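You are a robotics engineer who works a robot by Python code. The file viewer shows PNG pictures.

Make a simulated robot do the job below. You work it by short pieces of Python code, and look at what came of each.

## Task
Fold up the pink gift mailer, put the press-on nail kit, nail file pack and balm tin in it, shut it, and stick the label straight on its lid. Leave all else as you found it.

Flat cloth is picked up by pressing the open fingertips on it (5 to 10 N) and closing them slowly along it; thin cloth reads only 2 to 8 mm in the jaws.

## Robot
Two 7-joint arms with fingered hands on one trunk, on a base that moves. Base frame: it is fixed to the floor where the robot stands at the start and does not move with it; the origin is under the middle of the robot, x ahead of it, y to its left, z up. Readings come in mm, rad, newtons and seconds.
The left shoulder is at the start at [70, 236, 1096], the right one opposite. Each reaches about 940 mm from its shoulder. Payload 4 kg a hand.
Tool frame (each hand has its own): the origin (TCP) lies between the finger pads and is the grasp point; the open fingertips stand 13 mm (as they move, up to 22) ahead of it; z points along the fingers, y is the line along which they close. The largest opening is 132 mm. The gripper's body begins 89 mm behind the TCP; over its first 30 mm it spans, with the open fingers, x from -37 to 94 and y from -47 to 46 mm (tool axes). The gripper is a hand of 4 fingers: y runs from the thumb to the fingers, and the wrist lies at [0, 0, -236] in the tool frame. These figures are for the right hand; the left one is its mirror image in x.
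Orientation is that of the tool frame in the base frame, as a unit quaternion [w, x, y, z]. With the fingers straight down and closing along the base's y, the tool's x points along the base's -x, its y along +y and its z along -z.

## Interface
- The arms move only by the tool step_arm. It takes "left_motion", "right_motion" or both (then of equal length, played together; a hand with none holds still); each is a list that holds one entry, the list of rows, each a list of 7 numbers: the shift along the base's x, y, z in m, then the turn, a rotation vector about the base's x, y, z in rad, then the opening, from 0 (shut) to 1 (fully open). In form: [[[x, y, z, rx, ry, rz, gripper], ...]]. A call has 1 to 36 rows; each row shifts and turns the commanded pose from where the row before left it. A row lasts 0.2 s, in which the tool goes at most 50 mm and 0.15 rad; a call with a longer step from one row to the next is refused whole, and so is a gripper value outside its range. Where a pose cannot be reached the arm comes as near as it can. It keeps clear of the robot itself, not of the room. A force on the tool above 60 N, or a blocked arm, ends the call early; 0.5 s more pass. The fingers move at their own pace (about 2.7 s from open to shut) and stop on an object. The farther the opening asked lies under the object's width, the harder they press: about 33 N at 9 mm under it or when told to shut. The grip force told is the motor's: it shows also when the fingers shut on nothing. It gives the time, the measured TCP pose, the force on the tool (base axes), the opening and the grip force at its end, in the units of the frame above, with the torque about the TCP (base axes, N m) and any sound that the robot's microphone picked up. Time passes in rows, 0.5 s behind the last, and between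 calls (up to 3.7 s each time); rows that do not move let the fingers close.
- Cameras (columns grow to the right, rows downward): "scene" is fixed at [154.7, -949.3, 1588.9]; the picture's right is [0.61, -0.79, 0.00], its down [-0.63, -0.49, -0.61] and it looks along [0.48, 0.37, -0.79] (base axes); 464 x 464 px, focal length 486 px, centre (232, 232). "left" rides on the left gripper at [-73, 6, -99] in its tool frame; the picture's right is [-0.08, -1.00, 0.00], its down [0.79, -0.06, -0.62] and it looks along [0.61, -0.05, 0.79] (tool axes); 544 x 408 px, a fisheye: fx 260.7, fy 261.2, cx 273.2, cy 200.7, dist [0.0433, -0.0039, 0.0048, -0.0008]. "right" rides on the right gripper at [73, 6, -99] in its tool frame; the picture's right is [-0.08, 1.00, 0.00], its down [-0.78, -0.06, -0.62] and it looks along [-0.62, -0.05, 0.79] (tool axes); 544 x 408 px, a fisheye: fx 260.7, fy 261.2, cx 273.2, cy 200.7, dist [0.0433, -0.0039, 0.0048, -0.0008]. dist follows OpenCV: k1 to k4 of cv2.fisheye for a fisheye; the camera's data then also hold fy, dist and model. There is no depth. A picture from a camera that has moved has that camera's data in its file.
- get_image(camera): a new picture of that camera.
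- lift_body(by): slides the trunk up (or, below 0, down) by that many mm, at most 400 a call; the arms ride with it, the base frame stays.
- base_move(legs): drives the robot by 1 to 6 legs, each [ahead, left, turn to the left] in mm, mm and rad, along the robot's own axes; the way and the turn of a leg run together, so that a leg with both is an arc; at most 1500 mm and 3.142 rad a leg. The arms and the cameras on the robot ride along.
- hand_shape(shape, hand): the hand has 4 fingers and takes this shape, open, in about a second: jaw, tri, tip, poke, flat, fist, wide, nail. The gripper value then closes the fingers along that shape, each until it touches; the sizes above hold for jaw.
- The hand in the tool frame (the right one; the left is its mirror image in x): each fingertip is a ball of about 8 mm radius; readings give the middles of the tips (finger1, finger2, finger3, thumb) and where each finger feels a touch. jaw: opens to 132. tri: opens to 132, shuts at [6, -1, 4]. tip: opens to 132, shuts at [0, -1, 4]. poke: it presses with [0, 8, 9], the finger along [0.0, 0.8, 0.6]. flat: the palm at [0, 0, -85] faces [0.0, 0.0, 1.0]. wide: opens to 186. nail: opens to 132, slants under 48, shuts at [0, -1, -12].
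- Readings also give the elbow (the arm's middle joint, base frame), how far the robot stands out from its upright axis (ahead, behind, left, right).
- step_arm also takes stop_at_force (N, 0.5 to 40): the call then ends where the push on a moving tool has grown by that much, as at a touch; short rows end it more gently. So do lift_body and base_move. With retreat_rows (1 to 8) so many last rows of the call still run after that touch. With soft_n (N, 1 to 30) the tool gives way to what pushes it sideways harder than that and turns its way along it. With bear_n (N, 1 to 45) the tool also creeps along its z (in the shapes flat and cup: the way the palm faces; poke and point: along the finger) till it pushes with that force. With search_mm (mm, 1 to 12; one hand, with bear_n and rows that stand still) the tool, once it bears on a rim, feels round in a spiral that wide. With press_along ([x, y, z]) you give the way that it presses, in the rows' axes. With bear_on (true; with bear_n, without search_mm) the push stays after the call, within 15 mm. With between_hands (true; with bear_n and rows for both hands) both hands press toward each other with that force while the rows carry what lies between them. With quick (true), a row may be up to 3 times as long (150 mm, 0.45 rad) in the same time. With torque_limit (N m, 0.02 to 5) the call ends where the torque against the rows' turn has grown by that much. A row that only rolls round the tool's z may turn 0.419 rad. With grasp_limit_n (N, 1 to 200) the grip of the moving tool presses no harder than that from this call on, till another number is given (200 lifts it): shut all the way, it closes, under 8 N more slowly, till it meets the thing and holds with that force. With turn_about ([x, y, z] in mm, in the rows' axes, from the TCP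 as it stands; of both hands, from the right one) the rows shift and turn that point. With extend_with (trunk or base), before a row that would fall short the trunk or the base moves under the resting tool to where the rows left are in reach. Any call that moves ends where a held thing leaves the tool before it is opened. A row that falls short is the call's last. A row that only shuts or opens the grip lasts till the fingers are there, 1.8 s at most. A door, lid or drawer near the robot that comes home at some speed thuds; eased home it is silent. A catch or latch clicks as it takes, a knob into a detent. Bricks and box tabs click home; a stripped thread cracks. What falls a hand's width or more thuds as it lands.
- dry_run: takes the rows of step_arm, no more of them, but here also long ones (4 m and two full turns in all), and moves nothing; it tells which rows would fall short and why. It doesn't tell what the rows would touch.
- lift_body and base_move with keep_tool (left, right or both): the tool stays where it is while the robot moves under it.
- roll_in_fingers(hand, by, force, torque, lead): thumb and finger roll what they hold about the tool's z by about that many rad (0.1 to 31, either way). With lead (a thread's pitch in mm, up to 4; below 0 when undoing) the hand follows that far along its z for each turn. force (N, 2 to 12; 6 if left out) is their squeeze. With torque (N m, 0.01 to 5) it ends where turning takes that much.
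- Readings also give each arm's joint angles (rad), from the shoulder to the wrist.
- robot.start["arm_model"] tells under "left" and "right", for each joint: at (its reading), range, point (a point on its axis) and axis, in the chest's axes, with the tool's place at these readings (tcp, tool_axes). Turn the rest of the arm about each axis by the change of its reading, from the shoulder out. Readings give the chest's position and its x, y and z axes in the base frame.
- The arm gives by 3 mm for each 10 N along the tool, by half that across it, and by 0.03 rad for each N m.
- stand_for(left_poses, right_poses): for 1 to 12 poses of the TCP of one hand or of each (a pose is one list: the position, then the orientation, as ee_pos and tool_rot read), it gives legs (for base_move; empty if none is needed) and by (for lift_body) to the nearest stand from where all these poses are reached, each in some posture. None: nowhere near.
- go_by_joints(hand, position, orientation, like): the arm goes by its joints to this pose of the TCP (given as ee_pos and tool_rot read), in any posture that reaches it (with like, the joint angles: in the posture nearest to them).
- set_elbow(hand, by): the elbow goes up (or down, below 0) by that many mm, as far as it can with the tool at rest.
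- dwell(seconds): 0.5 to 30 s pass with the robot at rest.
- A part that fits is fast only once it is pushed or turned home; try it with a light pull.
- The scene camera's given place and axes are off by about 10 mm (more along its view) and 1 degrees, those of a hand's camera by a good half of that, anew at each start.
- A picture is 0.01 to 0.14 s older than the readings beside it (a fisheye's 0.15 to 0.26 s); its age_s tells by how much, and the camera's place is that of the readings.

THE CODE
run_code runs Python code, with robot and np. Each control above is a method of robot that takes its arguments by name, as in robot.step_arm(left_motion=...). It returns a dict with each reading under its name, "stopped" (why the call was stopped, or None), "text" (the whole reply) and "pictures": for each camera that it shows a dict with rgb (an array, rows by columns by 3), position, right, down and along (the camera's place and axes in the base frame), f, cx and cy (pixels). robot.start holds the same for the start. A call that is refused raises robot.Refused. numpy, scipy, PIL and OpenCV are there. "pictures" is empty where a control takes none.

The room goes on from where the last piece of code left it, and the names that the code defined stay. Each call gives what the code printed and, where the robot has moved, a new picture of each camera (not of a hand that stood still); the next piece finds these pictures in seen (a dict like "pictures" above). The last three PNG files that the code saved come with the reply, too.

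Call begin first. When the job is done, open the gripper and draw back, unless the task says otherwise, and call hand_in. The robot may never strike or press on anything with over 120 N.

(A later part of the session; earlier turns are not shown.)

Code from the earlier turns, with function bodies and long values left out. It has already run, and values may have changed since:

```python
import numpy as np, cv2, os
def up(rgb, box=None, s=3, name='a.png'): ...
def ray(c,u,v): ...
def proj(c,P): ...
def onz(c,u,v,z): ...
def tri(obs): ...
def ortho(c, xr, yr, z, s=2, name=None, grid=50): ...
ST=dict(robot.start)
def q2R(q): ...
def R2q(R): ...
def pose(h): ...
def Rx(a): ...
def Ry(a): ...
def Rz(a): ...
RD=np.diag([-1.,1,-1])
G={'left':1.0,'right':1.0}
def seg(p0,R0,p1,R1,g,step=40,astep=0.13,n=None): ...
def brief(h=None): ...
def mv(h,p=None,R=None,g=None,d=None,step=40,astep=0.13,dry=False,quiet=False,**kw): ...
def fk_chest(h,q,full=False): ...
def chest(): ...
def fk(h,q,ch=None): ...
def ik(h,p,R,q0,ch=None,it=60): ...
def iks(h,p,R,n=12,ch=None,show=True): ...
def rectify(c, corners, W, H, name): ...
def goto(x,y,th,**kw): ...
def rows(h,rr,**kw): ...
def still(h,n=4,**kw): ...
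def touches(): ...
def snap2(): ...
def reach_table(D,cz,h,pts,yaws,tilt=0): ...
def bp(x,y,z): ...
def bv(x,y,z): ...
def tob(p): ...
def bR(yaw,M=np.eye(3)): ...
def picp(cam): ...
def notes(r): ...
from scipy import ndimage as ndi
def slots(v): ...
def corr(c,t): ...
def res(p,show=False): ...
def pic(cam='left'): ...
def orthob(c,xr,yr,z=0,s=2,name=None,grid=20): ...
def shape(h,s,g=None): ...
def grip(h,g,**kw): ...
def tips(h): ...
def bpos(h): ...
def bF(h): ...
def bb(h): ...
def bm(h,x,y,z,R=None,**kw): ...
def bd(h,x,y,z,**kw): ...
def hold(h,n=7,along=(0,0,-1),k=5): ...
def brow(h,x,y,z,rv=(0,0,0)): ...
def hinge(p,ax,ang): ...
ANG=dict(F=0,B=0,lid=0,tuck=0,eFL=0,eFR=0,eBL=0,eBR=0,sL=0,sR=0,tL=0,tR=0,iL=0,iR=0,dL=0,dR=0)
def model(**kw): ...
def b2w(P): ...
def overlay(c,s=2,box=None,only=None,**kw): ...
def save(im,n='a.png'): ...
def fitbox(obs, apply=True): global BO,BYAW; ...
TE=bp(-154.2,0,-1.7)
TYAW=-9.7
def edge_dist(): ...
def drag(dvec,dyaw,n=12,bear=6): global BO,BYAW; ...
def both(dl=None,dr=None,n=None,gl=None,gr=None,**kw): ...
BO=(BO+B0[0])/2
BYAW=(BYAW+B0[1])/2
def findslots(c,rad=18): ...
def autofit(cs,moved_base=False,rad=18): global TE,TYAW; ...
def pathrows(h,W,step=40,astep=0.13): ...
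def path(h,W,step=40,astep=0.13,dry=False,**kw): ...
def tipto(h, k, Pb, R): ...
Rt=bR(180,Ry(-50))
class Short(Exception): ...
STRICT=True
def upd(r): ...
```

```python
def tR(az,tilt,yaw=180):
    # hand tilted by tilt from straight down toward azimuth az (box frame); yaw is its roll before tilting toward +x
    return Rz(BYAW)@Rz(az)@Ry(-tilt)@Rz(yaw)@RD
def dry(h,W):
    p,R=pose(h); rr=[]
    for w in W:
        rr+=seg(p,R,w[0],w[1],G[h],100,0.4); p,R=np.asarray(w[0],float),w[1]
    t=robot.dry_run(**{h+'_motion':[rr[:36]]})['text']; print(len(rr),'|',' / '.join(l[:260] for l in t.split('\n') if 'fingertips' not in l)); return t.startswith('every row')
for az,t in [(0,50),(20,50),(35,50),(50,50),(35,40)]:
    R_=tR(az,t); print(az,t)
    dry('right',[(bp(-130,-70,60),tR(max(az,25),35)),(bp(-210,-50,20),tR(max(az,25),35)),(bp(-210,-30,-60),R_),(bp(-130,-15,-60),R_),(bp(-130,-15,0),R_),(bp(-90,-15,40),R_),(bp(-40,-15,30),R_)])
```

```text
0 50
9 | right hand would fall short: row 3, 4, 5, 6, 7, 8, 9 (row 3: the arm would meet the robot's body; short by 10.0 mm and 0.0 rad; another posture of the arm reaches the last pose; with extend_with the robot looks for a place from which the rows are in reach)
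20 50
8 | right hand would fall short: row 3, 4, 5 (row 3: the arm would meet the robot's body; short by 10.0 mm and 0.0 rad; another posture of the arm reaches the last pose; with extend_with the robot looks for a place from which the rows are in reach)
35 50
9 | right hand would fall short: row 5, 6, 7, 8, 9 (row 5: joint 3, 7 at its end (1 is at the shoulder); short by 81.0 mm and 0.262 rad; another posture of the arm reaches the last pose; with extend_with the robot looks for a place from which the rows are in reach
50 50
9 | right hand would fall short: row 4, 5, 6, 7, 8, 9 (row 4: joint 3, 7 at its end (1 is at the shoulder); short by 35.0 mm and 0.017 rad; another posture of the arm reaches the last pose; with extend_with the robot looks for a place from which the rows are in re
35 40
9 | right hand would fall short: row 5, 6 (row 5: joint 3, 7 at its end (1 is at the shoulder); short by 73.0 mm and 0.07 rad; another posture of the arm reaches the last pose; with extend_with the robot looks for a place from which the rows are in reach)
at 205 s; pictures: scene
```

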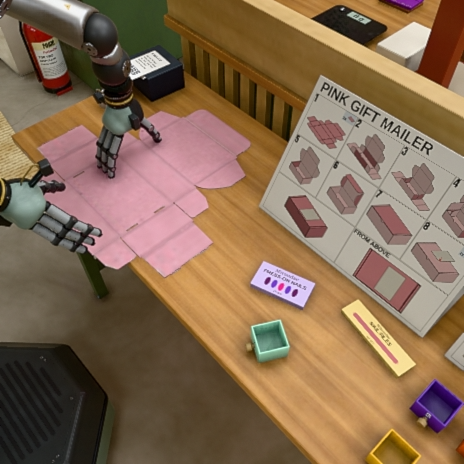

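```python
path('right',[(bp(-60,-130,130),bR(120)),(bp(-60,-110,100),bR(90))])
print(ST['right_joint angles'])
grip('right',0.55); print(ST['right_fingertips'])
for t in (20,25,30):
  for yy in (-40,-70):
    R_=tR(0,t,90); print(t,yy)
    dry('right',[tipto('right',1,(-160,yy,30),R_),tipto('right',1,(-160,yy,-18),R_),tipto('right',1,(-125,yy,-18),R_),tipto('right',1,(-120,yy,15),R_),tipto('right',1,(-80,yy,45),tR(0,0,90))])
```

```text
right box [ -60. -111.   99.] F [ 0.1 -0.4  0. ] w 131.6 gf 0.1 | stop: 
[1.885, 0.428, -2.136, 1.974, -1.068, 0.101, -0.08]
[[22.4, 42.7, 4.3], [0.4, 43.0, 4.7], [-23.6, 43.1, 4.8], [0.3, -44.1, 3.9]]
20 -40
6 | every row is in reach
20 -70
5 | every row is in reach
25 -40
7 | every row is in reach
25 -70
7 | every row is in reach
30 -40
7 | every row is in reach
30 -70
7 | every row is in reach
at 211 s; pictures: scene, right
```

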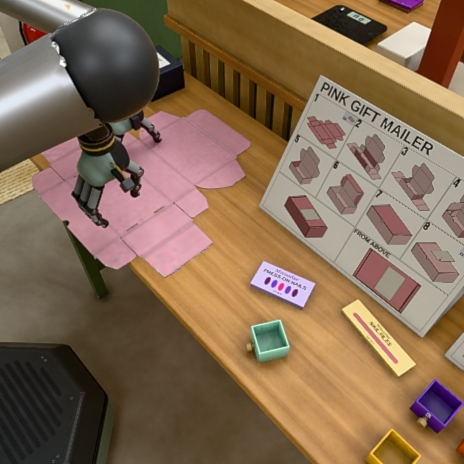

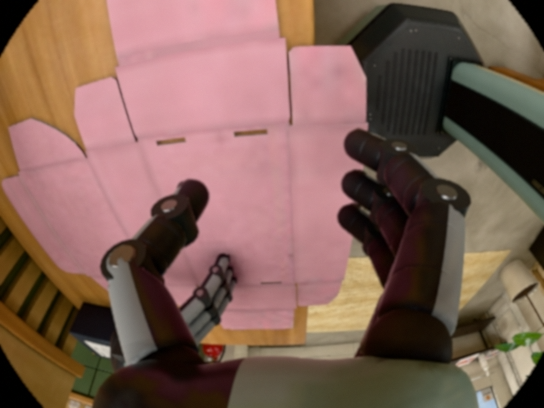

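```python
R_=tR(0,30,90); yy=-50
path('right',[tipto('right',1,(-162,yy,30),R_),tipto('right',1,(-162,yy,-20),R_)],step=25)
path('right',[tipto('right',1,(-122,yy,-20),R_)],step=10,stop_at_force=4); print(tips('right'))
def arcF(th,r,off=10):
    t=np.radians(th); return (-68.5-r*np.cos(t)-off*np.sin(t), r*np.sin(t)-off*np.cos(t))
W=[]
for th,r,t in [(0,54,30),(15,54,30),(30,53,30),(45,52,28)]:
    x,z=arcF(th,r); W.append(tipto('right',1,(x,yy,z),tR(0,t,90)))
path('right',W,step=8); still('right',4); bb('right'); bb('left')
pr=pic('right'); pl=pic('left'); save(np.hstack([overlay(pl,1.5,F=45),overlay(pr,1.5,F=45)]))
```

```text
right box [-126.6  -50.1    6.7] F [0.2 0.7 0. ] w 72.6 gf 0.0 | stop: 
right box [-86.7 -49.2   8.1] F [ 0.1  0.8 -0.7] w 72.6 gf 0.1 | stop: 
[[-122.6  -71.9  -18.9]
 [-121.9  -49.1  -18.4]
 [-123.1  -25.4  -19.2]
 [ -44.2  -49.8   28. ]]
right box [-78.3 -50.4  52.8] F [-3.8 -2.1 -1.6] w 73.9 gf 0.1 | stop: 
right box [-78.2 -50.2  53.1] F [-4.  -2.1 -2.4] w 72.7 gf 0.0 | stop: 
left box [91.8 70.1 16.6] F [ 3.6 -0.1  8.1] w 131.9 gf 0.1 | stop:
at 218 s; pictures: scene, right, left, a.png
```

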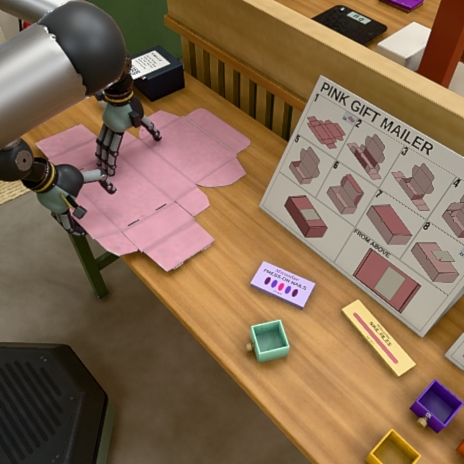

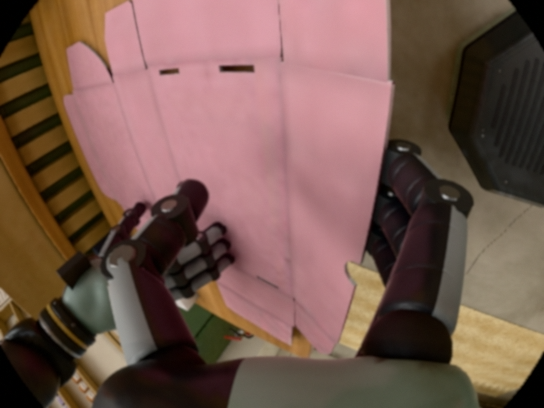

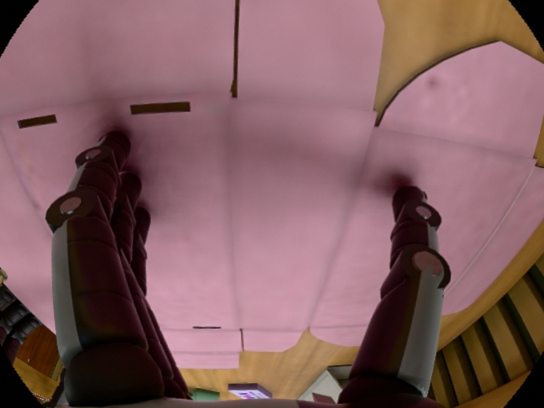

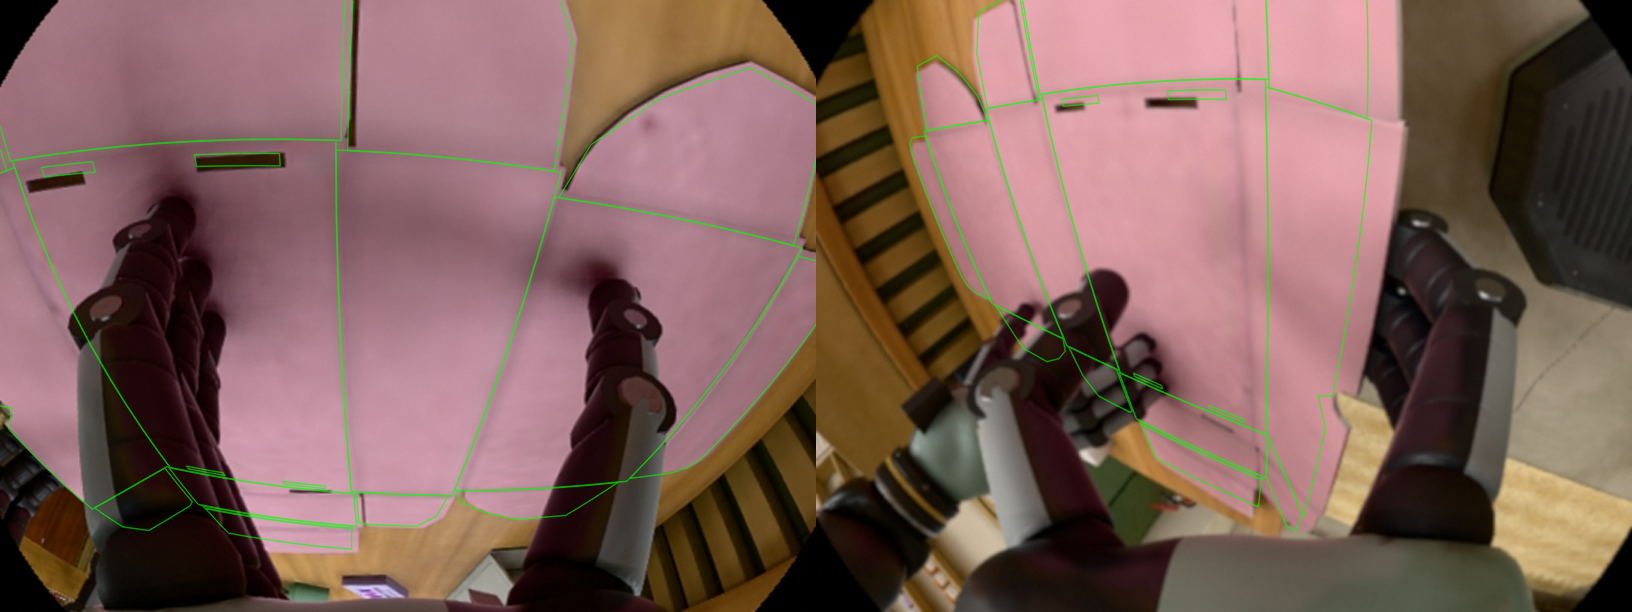

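```python
R_=tR(0,30,90)
path('right',[tipto('right',1,(-122,yy,5),R_),tipto('right',1,(-124,yy,-20),R_)],step=8)
still('right',3); bb('left')
pr=pic('right'); pl=pic('left'); autofit([pl,pr]); save(np.hstack([overlay(pl,1.5),overlay(pr,1.5)]))
```

```text
right box [-85.6 -49.    6.7] F [ 0.6 -0.2  0.9] w 71.7 gf 0.2 | stop: 
left box [90.7 70.1 10.7] F [0.8 0.8 6.5] w 131.6 gf 0.0 | stop: 
slots [(36.4, -106.8), (36.4, 106.8), (-36.4, 106.8), (36.4, -106.8), (-36.4, -106.8)]
box [ 584.75 -277.61   -9.23] res [-1.7 -1.7 -0.1 -0.7 -0.2 -2.  -1.4 -1.8 -1.1 -1.5]
edge dist 92.9
at 221 s; pictures: scene, right, left, a.png
```

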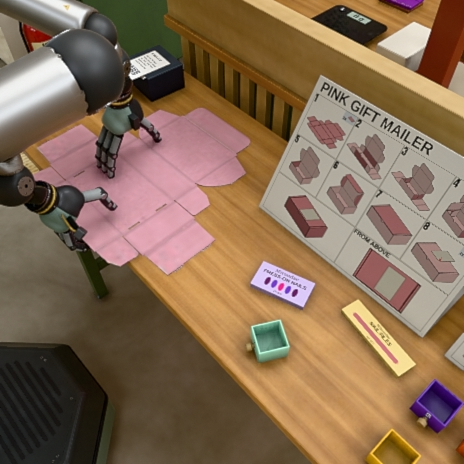

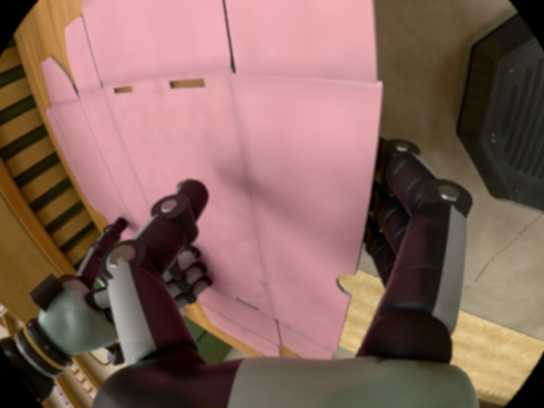

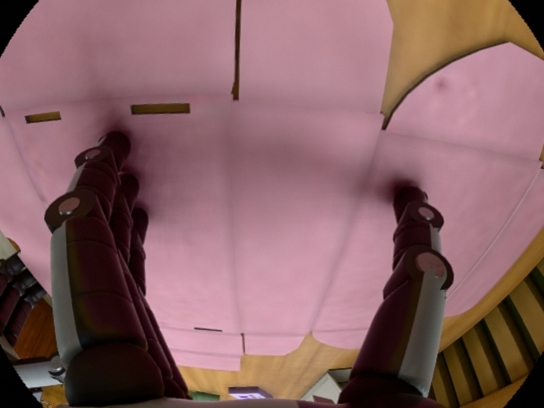

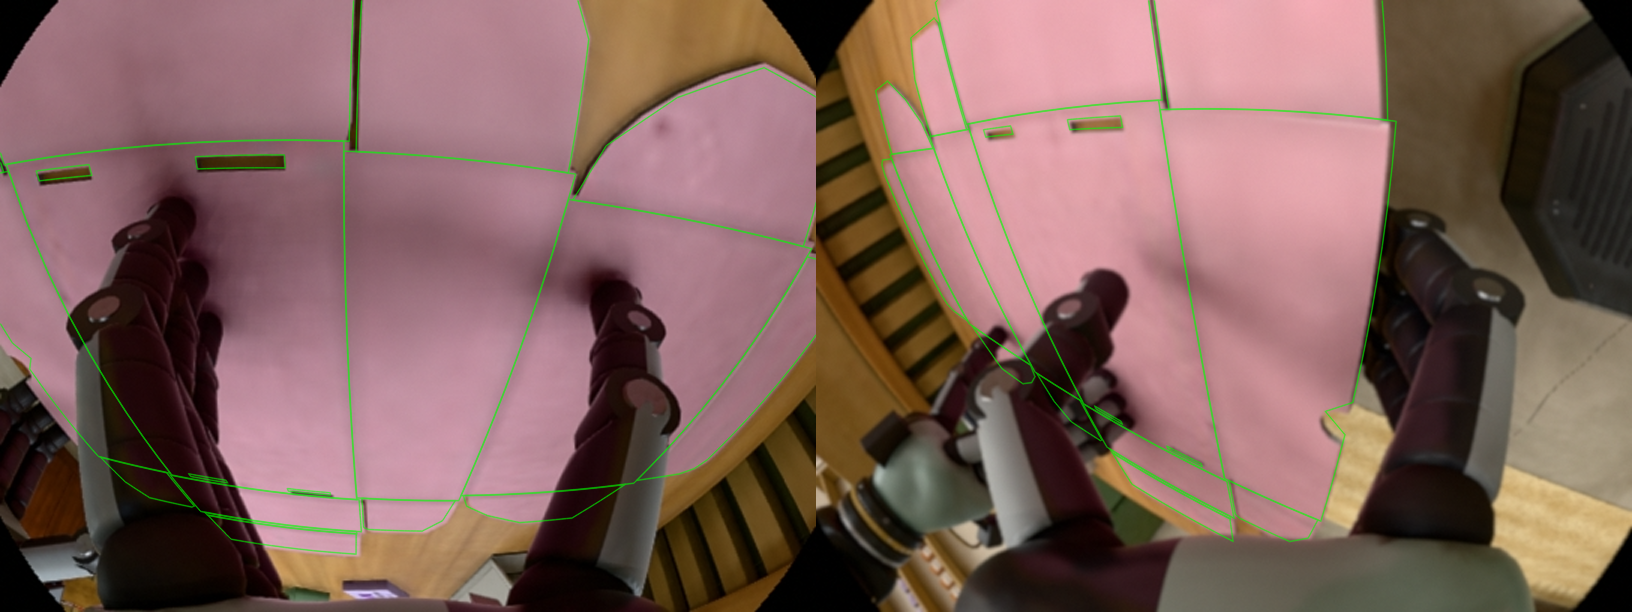

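```python
yy=-70
path('right',[tipto('right',1,(-120,yy,-20),R_)],step=10)
bd('left',0,0,15); bm('left',26,82,22,bR(90)); bd('left',0,0,-20,step=4,stop_at_force=3); hold('left',15,k=8)
for th,r,t in [(0,56,30),(10,56,30),(20,56,30),(35,55,30),(50,54,25),(70,54,15),(90,54,5)]:
    x,z=arcF(th,r); path('right',[tipto('right',1,(x,yy,z),tR(0,t,90))],step=6); still('right',3)
    print('   th',th,'F',bF('right'),'left',bpos('left'),bF('left'),ST.get('right_touch'))
    if np.linalg.norm(bF('right'))>14: break
pr=pic('right'); pl=pic('left'); save(np.hstack([overlay(pl,1.5,F=th),overlay(pr,1.5,F=th)]))
```

```text
right box [-85.6 -69.9   6.9] F [0.4 0.5 0.3] w 71.7 gf 0.1 | stop: 
left box [86.3 69.4 23. ] F [0.7 0.3 0.2] w 131.3 gf 0.2 | stop: 
left box [26.3 80.7 24.2] F [ 0.5 -0.2  0. ] w 131.3 gf 0.1 | stop: 
left box [25.7 82.5 12.2] F [-0.3  0.1  1.5] w 131.3 gf 0.2 | stop: stopped in row 5 (left hand): the force on the tool changed by as much
left box [25.9 80.7 10.6] F [-0.4  1.4 13. ] w 131.0 gf 0.1 | stop: 
right box [-91.2 -71.2  14.3] F [-0.7  0.9  0.3] w 71.8 gf 0.1 | stop: 
   th 0 F [-0.4 -0.2  0.2] left [26.1 80.6 10.7] [-1.2  1.6 14.6] None
right box [-91.4 -70.3  27.4] F [ 0.8 -1.7 -2.8] w 73.2 gf 0.1 | stop: 
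   th 10 F [ 0.1 -0.5 -2.5] left [26.2 81.6 11.3] [-1.7  1.7 15.6] [[22.9, 46.3, -11.2], [-0.2, 46.9, -10.8], [-22.5, 45.5, -10.6], None]
right box [-88.1 -70.8  33.2] F [-1.3 -0.  -3.6] w 73.4 gf 0.1 | stop: 
   th 20 F [-1.8 -1.1 -3.2] left [26.3 81.4 11.3] [-1.5  1.7 15.1] [[22.8, 46.0, -10.4], [0.0, 46.2, -10.5], [-22.9, 46.3, -10.6], None]
right box [-84.1 -69.5  52.1] F [-0.6  0.4 -5.6] w 72.9 gf 0.0 | stop: 
   th 35 F [-0.8 -0.  -4.6] left [26.8 81.4 11.8] [ 0.2  1.  15.7] [None, [0.1, 42.0, -5.4], [-23.1, 41.9, -4.5], None]
right box [-72.8 -70.2  60.7] F [-2.7 -2.4 -5.3] w 73.4 gf 0.0 | stop: 
   th 50 F [-2.8 -1.8 -4. ] left [26.5 81.  12.1] [ 0.4  1.1 15.2] [[22.4, 38.0, 2.6], [-0.5, 38.9, 2.7], [-22.5, 39.3, 1.4], None]
right box [-56.3 -70.8  63. ] F [-4.  -3.4 -4.1] w 72.6 gf 0.1 | stop: 
   th 70 F [-3.5 -2.8 -3.3] left [26.7 79.3 12.7] [ 0.7  1.4 14.5] [[22.7, 36.5, 3.5], [0.7, 37.8, 3.5], [-22.7, 38.2, 4.0], None]
right box [-35.7 -67.4  62.1] F [-4.2 -1.9 -2.8] w 72.7 gf 0.0 | stop: 
   th 90 F [-3.6 -1.1 -2.8] left [26.9 80.  11.7] [ 1.5  0.5 13.8] [[23.3, 36.4, 5.2], [0.4, 37.4, 4.6], [-23.6, 38.7, 5.0], None]
at 240 s; pictures: scene, right, left, a.png
```

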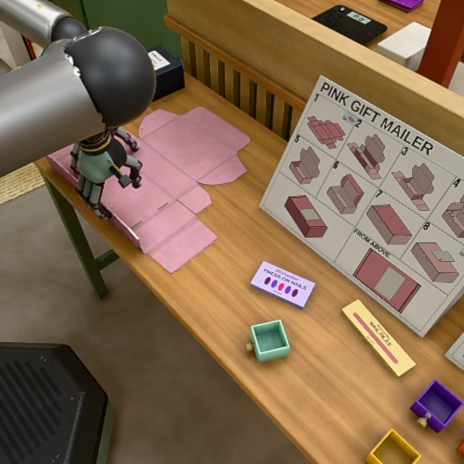

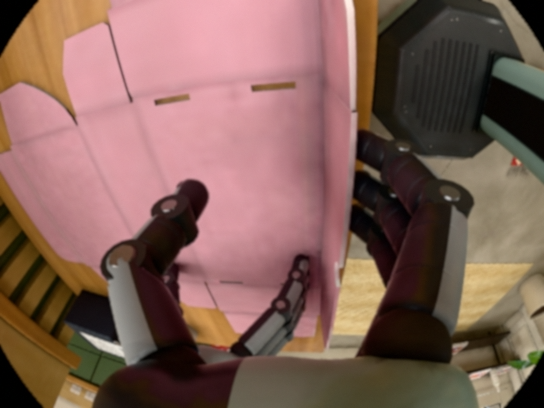

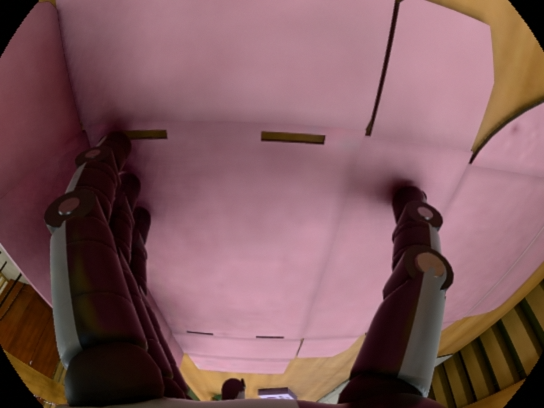

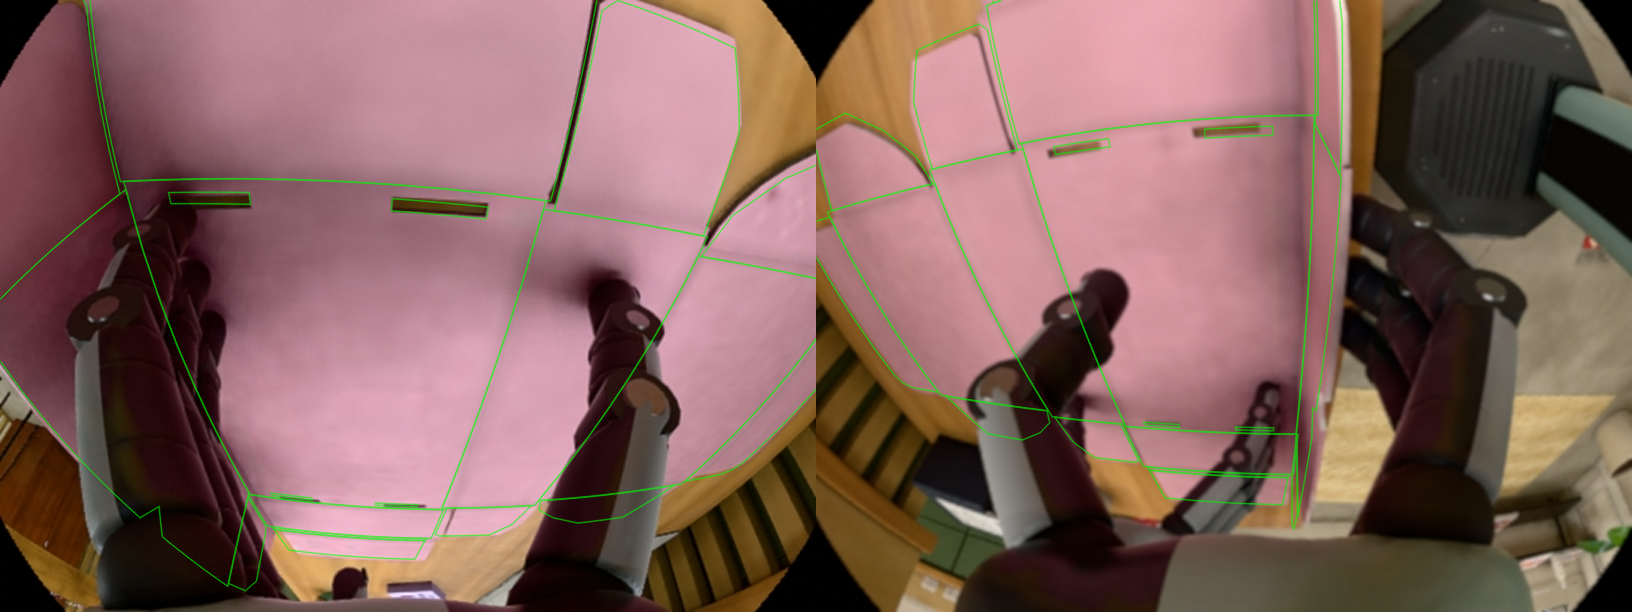

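```python
autofit([pl,pr])
for th,r,t in [(75,54,10),(65,54,15),(55,54,20),(45,54,25),(35,55,30),(20,56,30)]:
    x,z=arcF(th,r); mv('right',*tipto('right',1,(x,yy,z),tR(0,t,90)),step=6,quiet=True); still('right',4)
    print('   th',th,'F',bF('right'),ST.get('right_touch'))
    if ST.get('right_touch') is None and th<60: break
pr=pic('right'); pl=pic('left'); autofit([pl,pr]); save(np.hstack([overlay(pl,1.5,F=50),overlay(pr,1.5,F=50)]))
```

```text
slots [(36.4, -106.8), (36.4, 106.8), (-36.4, -106.8), (36.4, -106.8), (-36.4, -106.8)]
box [ 587.37 -278.37   -7.76] res [-0.2 -0.8 -0.1  0.4 -0.6 -1.1 -0.7  0.  -0.1  0.2]
edge dist 95.6
   th 75 F [-1.5  0.7 -1.1] [None, [-0.4, 37.2, 3.2], [-23.1, 37.0, 3.4], None]
   th 65 F [-1.7 -0.5 -0.3] [[22.8, 36.5, 4.3], [0.0, 37.0, 4.2], [-23.4, 36.7, 3.8], None]
   th 55 F [-0.1  0.  -0.2] None
slots [(36.4, 106.8), (36.4, -106.8), (-36.4, -106.8), (36.4, -106.8), (-36.4, -106.8)]
box [ 588.26 -278.83   -7.76] res [ 0.1 -0.4 -0.  -0.8 -0.9 -1.  -0.4 -0.6 -0.4 -0.6]
edge dist 96.6
at 247 s; pictures: scene, right, a.png
```

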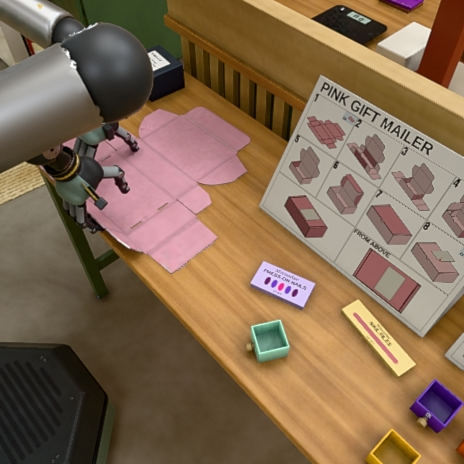

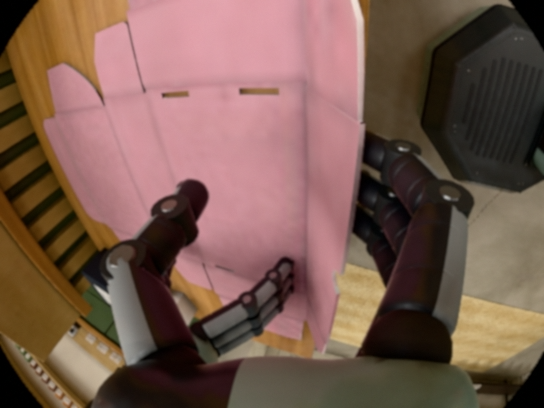

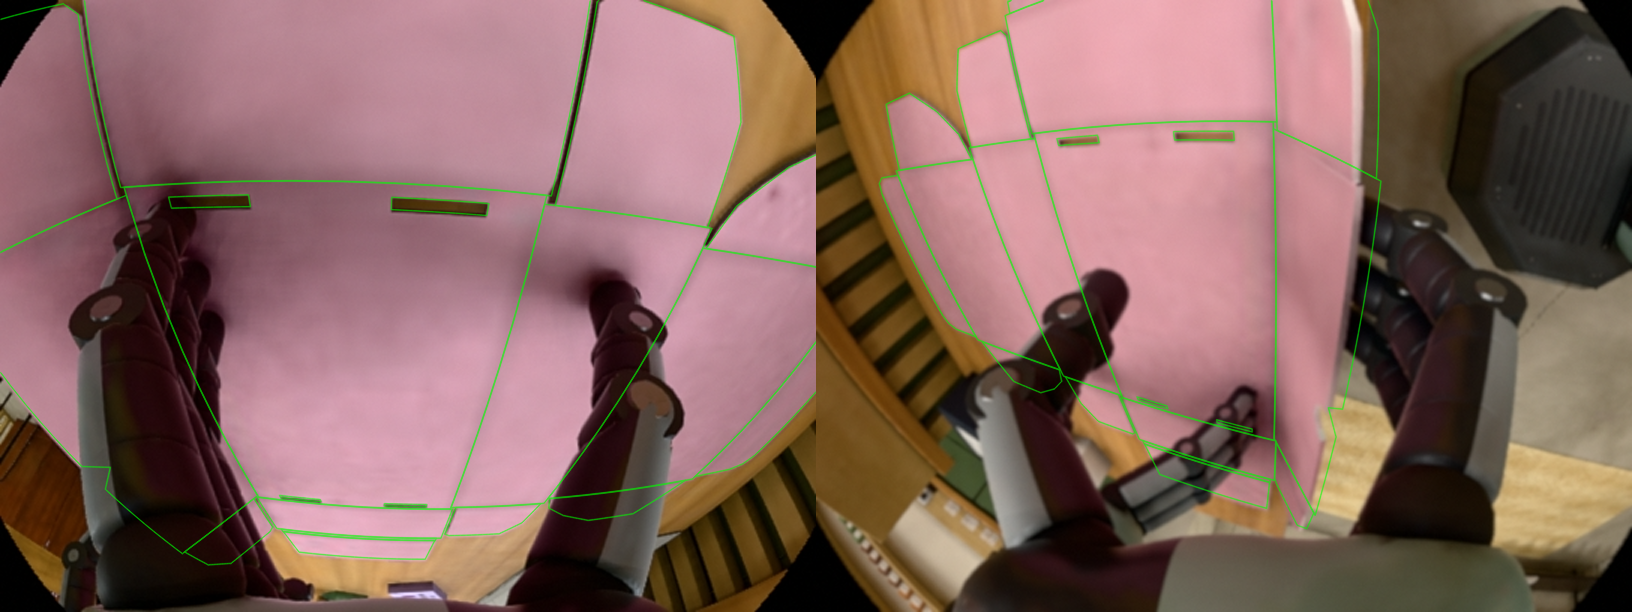

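```python
ANG['F']=57
bd('left',0,0,30)
Rh=tR(0,7,90)
dry('left',[(bp(164,85,40),Rh),(bp(164,85,15),Rh)])
def rotB(al,P):   # box point turned with the base about the back crease
    T=hinge([68.5,0,0],[0,1,0],al); return (T@np.r_[P,1])[:3]
x,z=arcF(57,55,0); PIN=np.array([x,-55,z])
dry('right',[(bp(*rotB(a,PIN)),tR(0,33-a,90)) for a in (0,15,30,45,62)])
dry('right',[(bp(*rotB(a,PIN)),tR(0,33-0.85*a,90)) for a in (0,15,30,45,62)])
```

```text
left box [24.8 80.2 32.5] F [-0.1 -0.2  0.3] w 131.9 gf 0.0 | stop: 
3 | every row is in reach
5 | right hand would fall short: row 5 (row 5: joint 3 at its end (1 is at the shoulder); short by 9.0 mm and 0.052 rad; the last pose is in reach with the trunk moved by -100.0 mm; with extend_with the robot looks for a place from which the rows are in reach)
5 | every row is in reach
at 248 s; pictures: scene, left
```

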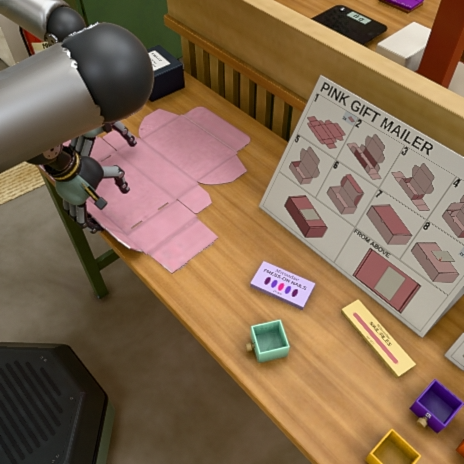

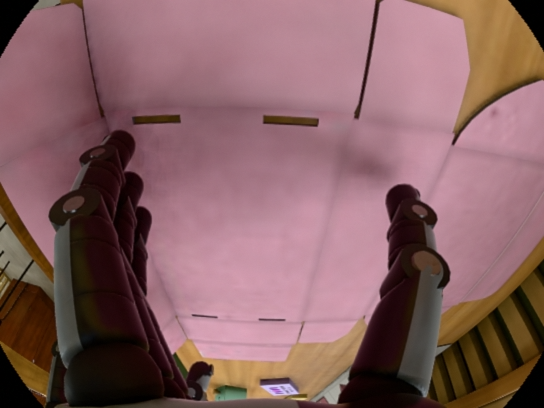

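```python
path('left',[(bp(160,85,45),Rh)]); path('left',[tipto('left',1,(86,85,18),Rh)])
bd('left',0,0,-20,step=4,stop_at_force=3); hold('left',16,k=8); print(tips('left'))
path('right',[(bp(*PIN),tR(0,33,90))],step=12)
grip('right',0.2); grip('right',0.0,grasp_limit_n=12); still('right',4); bb('right'); print(ST['right_fingertips'],touches())
```

```text
left box [160.2  83.3  46.4] F [ 0.1 -0.5  0.7] w 131.9 gf 0.1 | stop: 
left box [159.6  86.3  33.9] F [-0.6 -1.1  0.3] w 131.9 gf 0.0 | stop: 
left box [159.1  88.   22.2] F [ 0.8 -1.   1.2] w 131.9 gf 0.1 | stop: stopped in row 5 (left hand): the force on the tool changed by as much
left box [158.7  86.8  18.2] F [ 3.2 -0.4 13.4] w 131.6 gf 0.1 | stop: 
[[ 85.7 108.7   6.8]
 [ 85.1  87.    6. ]
 [ 87.3  63.1   6.6]
 [234.6  87.1  21.3]]
right box [-99.1 -54.6  45.8] F [ 0.9  0.6 -0.5] w 71.9 gf 0.1 | stop: 
right box [-99.2 -54.7  46.6] F [-0.7 -0.1 -0.1] w 1.9 gf 12.3 | stop: 
[[23.1, 7.7, 5.9], [-0.5, 9.0, 4.4], [-23.2, 7.9, 5.6], [0.2, -8.4, 3.1]] {'left_touch': [[-23.5, 78.4, 11.3], [-0.3, 79.3, 11.6], [23.4, 77.5, 11.3], None], 'right_touch': [[23.2, 1.9, 5.3], [0.6, 2.0, 4.7], [-23.0, 3.0, 5.2], [-0.1, -1.5, 2.2]]}
at 260 s; pictures: scene, right, left
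```

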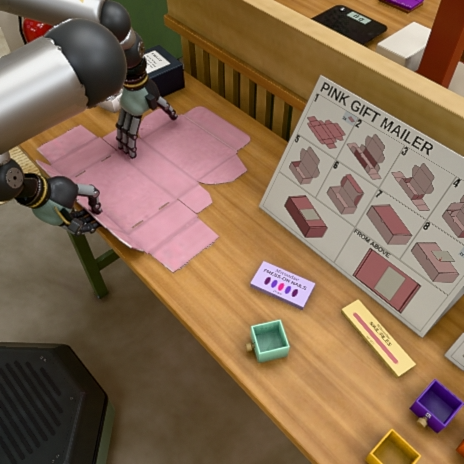

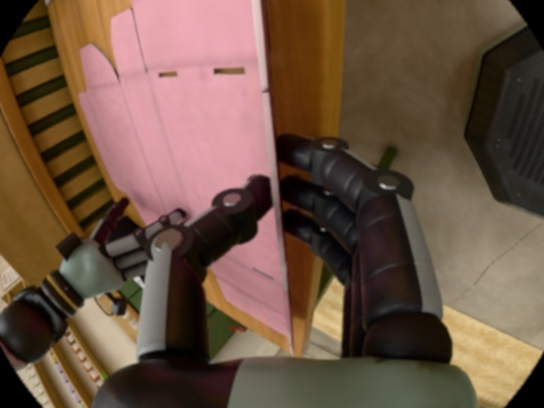

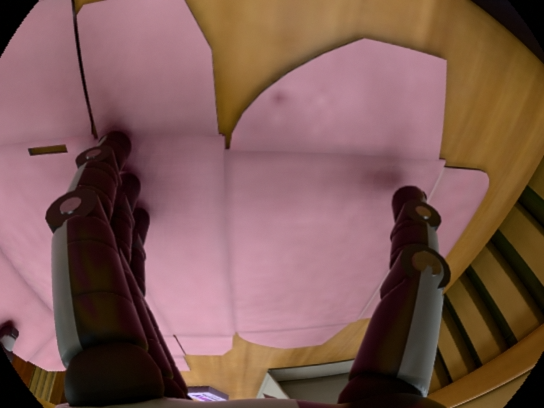

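```python
def swing(a0,a1,n):
    W=[(bp(*rotB(a,PIN)),tR(0,33-0.85*a,90)) for a in np.linspace(a0,a1,n+1)[1:]]
    path('right',W,step=12)
for a0,a1 in [(0,15),(15,30),(30,46),(46,62)]:
    swing(a0,a1,3); still('right',3); print('  ',a1,bF('right'),'left',bpos('left'),bF('left'),ST['right_width'])
    if np.linalg.norm(bF('right'))>10: break
pl=pic('left'); up(pl['rgb'],None,1.5)
```

```text
right box [-80.9 -57.3  85.6] F [-0.9 -0.  -0.9] w 1.8 gf 12.0 | stop: 
   15 [-1.1  1.  -1.6] left [159.2  87.1  19.3] [ 3.4  0.3 15.2] 1.8
right box [-52.7 -53.2 124.4] F [-2.3 -2.8 -1.5] w 1.3 gf 11.4 | stop: 
   30 [-1.7 -2.3 -0.9] left [158.8  87.4  19.6] [ 3.   0.7 15.5] 1.3
right box [-15.  -55.7 154. ] F [-1.1  1.7 -2.6] w 1.3 gf 11.7 | stop: 
   46 [-1.3  1.  -1.5] left [159.2  87.3  19.5] [ 2.9 -0.1 15.7] 1.3
right box [ 31.7 -54.3 167.6] F [-1.9 -2.6  0.6] w 1.2 gf 12.2 | stop: 
   62 [-2.  -2.8  0.9] left [159.3  87.4  19.5] [ 3.5  0.3 15.7] 1.2
at 270 s; pictures: scene, right, a.png
```

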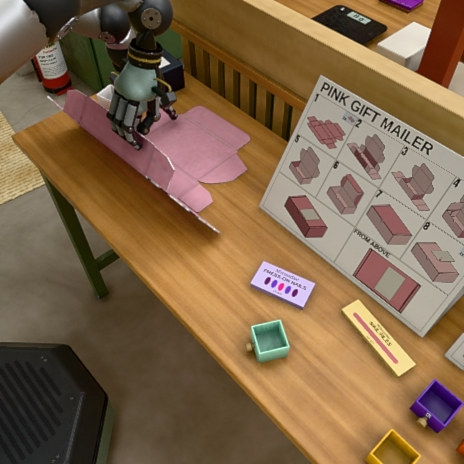

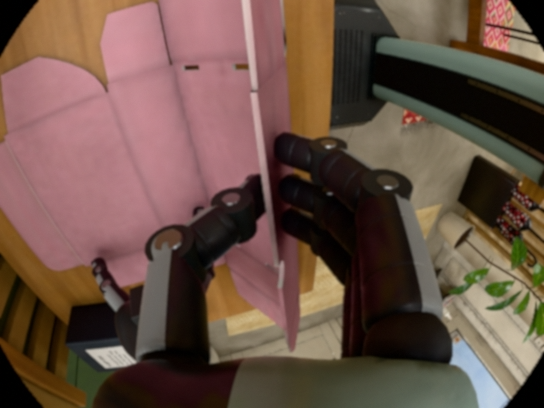

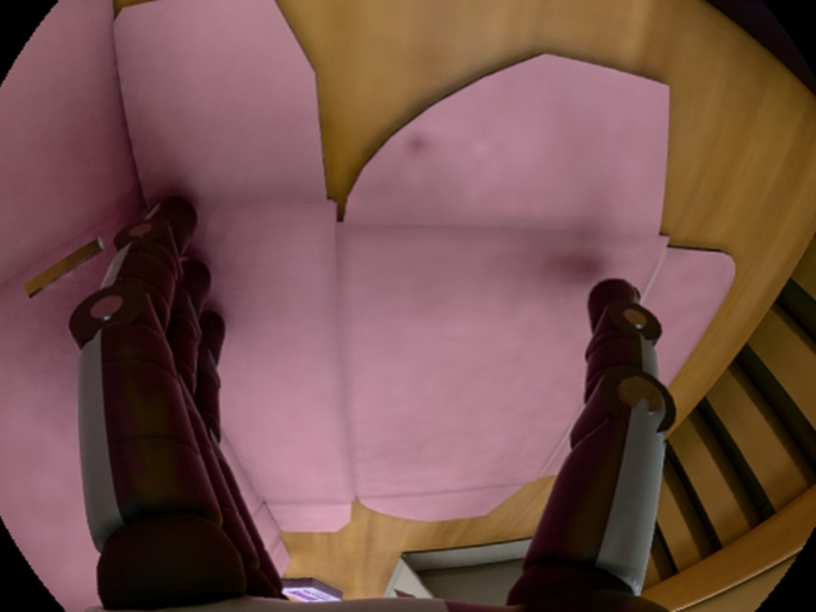

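```python
swing(62,33,5); still('right',3); bb('right')
path('left',[(bp(150,90,70),Rh),(bp(130,150,150),bR(90)),(bp(40,290,190),bR(90))])
swing(33,0,6); still('right',3); bb('right')
grip('right',0.55,grasp_limit_n=200)
pl=pic('left'); pr=pic('right'); autofit([pl,pr]); save(np.hstack([overlay(pl,1.5,B=33),overlay(pr,1.5,B=33)]))
```

```text
right box [-47.  -55.1 130.1] F [-1.4  1.   0.8] w 0.6 gf 12.1 | stop: 
right box [-46.8 -55.2 130.2] F [-0.8  1.1  0.6] w 0.6 gf 11.1 | stop: 
left box [ 40.1 291.6 179.6] F [ 0.2 -0.9 -0.6] w 131.5 gf 0.1 | stop: 
right box [-99.3 -54.6  47.6] F [0.4 0.4 0.2] w 0.5 gf 12.0 | stop: 
right box [-99.3 -54.7  47.7] F [0.2 0.3 0.1] w 0.5 gf 11.8 | stop: 
slots [(36.4, -106.8), (36.4, 106.8), (-36.4, 106.8), (36.4, -106.8), (-36.4, -106.8)]
box [ 594.   -279.08   -7.15] res [-0.7 -0.8 -0.2 -0.8  0.1 -1.  -0.1 -0.7 -0.4 -0.1]
edge dist 102.3
at 282 s; pictures: scene, right, left, a.png
```

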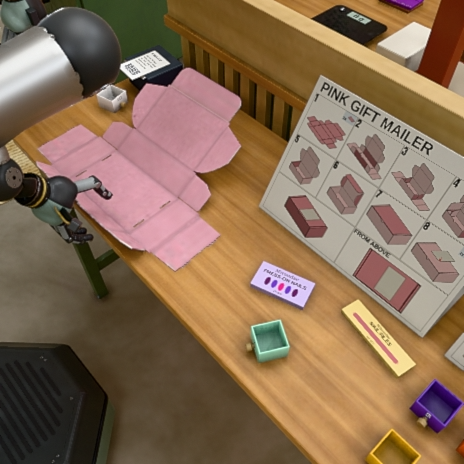

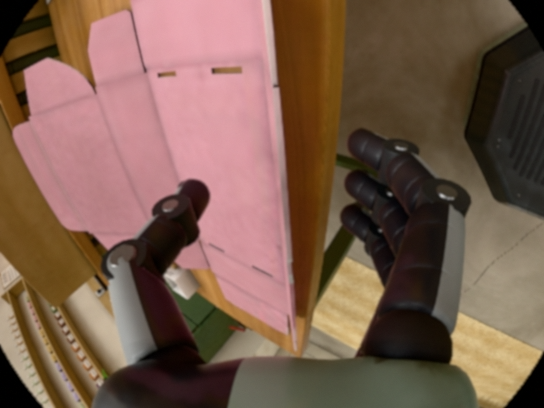

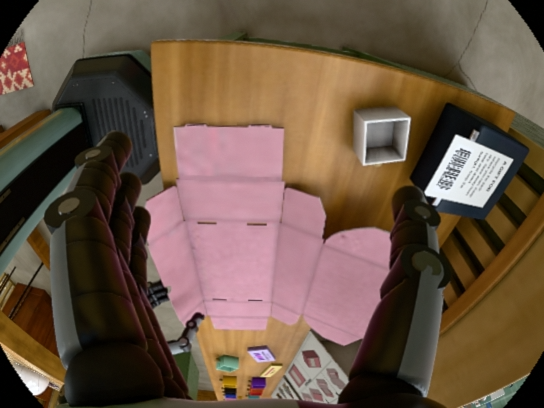

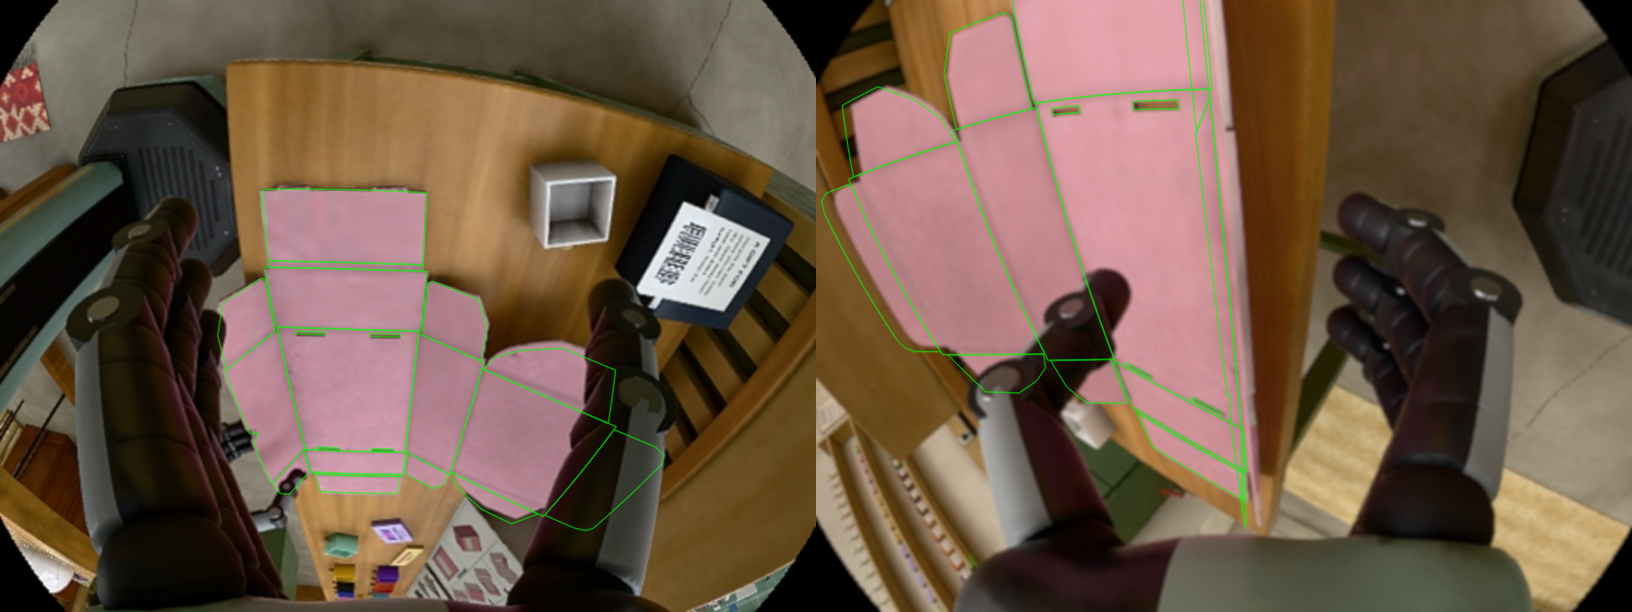

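```python
ANG.update(F=50,B=32,lid=-3)
path('right',[(bp(-110,-70,110),tR(0,20,90)),(bp(-40,-130,200),bR(90))])
bx,by,bt=ST['robot x, y, heading']
goto(bx+100*np.cos(bt),by+100*np.sin(bt)-8,np.radians(-8))
bm('left',100,200,210,bR(90))
pl=pic('left'); pr=pic('right'); autofit([pl,pr],True); save(np.hstack([overlay(pl,1.5),overlay(pr,1.5)]))
def lidpt(B,lid,tuck,xf,y,off):
    T=hinge([68.5,0,0],[0,-1,0],B)@hinge([137.5,0,0],[0,-1,0],lid)
    if xf>272: T=T@hinge([272,0,0],[0,-1,0],tuck)
    return (T@np.array([xf,y,off,1]))[:3]
print(lidpt(32,-3,0,333,0,0))
Rv=bR(90)
dry('right',[tipto('right',3,P,Rv) for P in [(300,-60,200),(318,-60,135),(293,-60,103),lidpt(60,18,5,315,-60,-10),lidpt(90,18,5,315,-60,-10),lidpt(120,18,5,315,-60,-10)]])
```

```text
right box [ -41.3 -130.   197.9] F [0.2 0.1 0.5] w 72.7 gf 0.1 | stop: 
base [165.2, -210.6, -0.139] None
left box [ 99.4 199.2 213.2] F [ 0. -1. -1.] w 131.5 gf 0.1 | stop: 
slots [(36.4, 106.8), (-36.4, -106.8), (-36.4, 106.8), (36.4, -106.8), (-36.4, -106.8)]
box [ 591.17 -281.25   -6.38] res [ 0.3 -0.8  1.2 -0.6 -0.2 -0.8  0.4 -0.6  0.3 -0.8]
edge dist 102.3
[298.00347138   0.         131.34470999]
11 | every row is in reach
at 287 s; pictures: scene, right, left, a.png
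```

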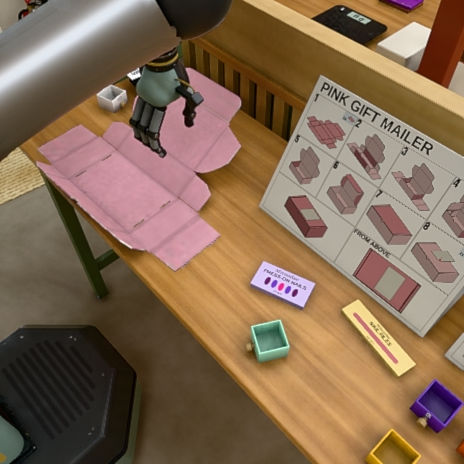

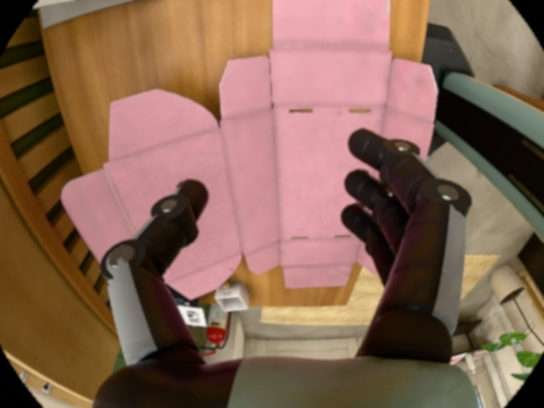

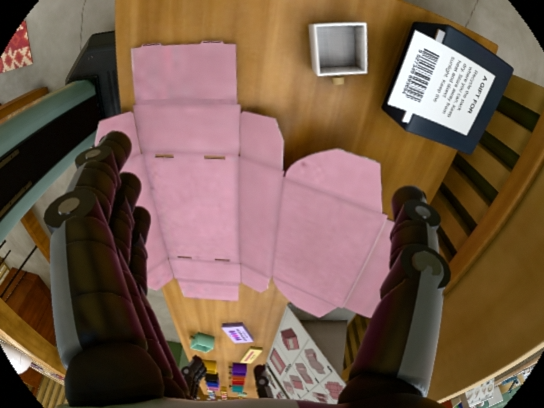

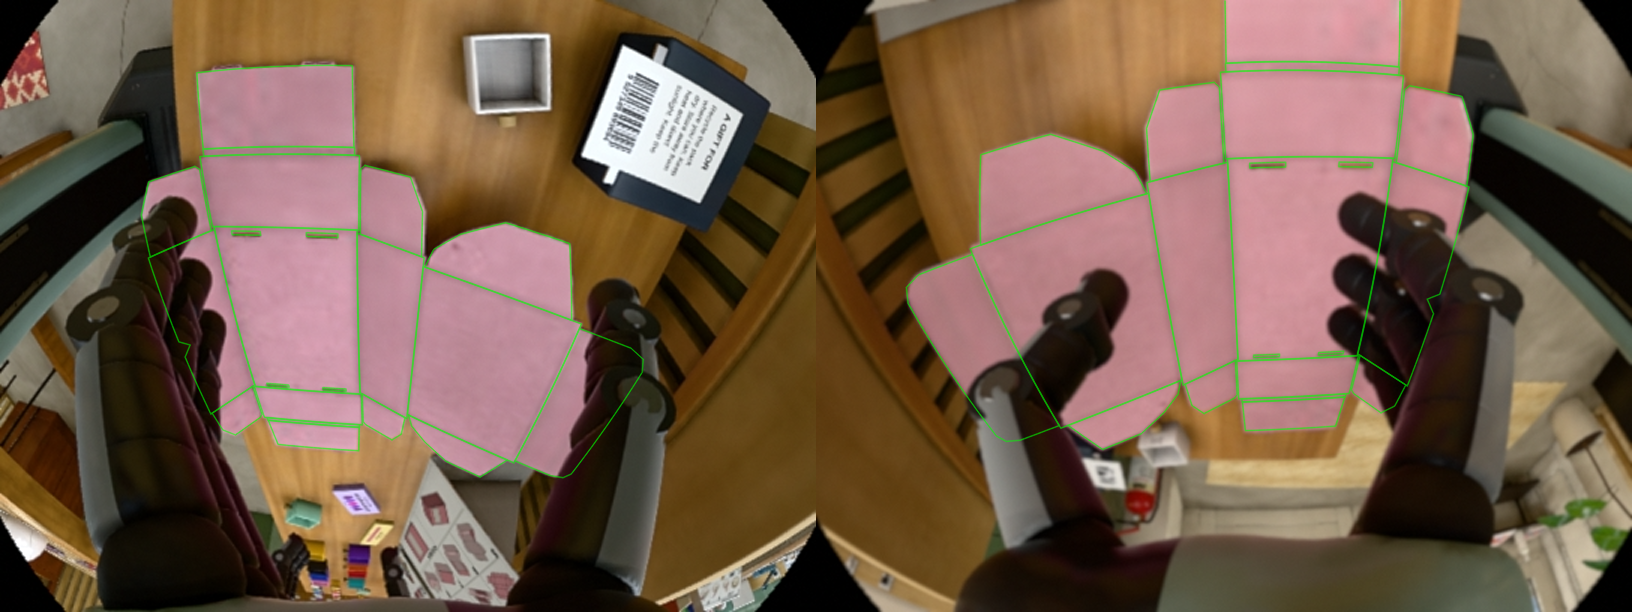

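```python
grip('left',0.7); bm('left',0,226,60,bR(90)); bd('left',0,0,-55,step=5,stop_at_force=3); hold('left',22,k=10)
yy=-50
path('right',[tipto('right',3,P,Rv) for P in [(200,yy,230),(310,yy,190)]])
path('right',[tipto('right',3,P,Rv) for P in [(319,yy,137),(306,yy,115),(293,yy,104)]],step=8,stop_at_force=3)
def pull(states,step=15):
    path('right',[tipto('right',3,lidpt(B,l,t,313,yy,-10),Rv) for B,l,t in states],step=step); still('right',3); bb('right'); bb('left')
pull([(35,0,0),(42,5,1),(50,11,3),(58,17,5)])
pl=pic('left'); pr=pic('right'); save(np.hstack([overlay(pl,1.5,B=58,lid=17,tuck=5),overlay(pr,1.5,B=58,lid=17,tuck=5)]))
```

```text
left box [ -2.  226.6  59.6] F [0.1 0.4 0.8] w 91.9 gf 0.0 | stop: 
left box [ -0.5 227.   13.2] F [ 0.9 -0.4  1.2] w 91.9 gf 0.0 | stop: stopped in row 11 (left hand): the force on the tool changed by as muc
left box [  0.9 226.2  13.8] F [-1.   2.  20.2] w 93.7 gf 0.1 | stop: 
right box [265.4 -50.5 195. ] F [ 0.7 -0.1  0.2] w 72.7 gf 0.1 | stop: 
right box [255.7 -49.4 115. ] F [0.4 0.3 0.4] w 73.0 gf 0.0 | stop: stopped in row 14 (right hand): the force on the tool changed by as mu
right box [110.  -50.8 232.4] F [1.  0.5 0.4] w 73.4 gf 0.1 | stop: 
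right box [110.2 -50.7 232.5] F [0.9 0.2 1.1] w 73.5 gf 0.1 | stop: 
left box [ -0.3 226.1  13.1] F [ 0.2  1.7 22.4] w 93.8 gf 0.0 | stop:
at 307 s; pictures: scene, right, left, a.png
```

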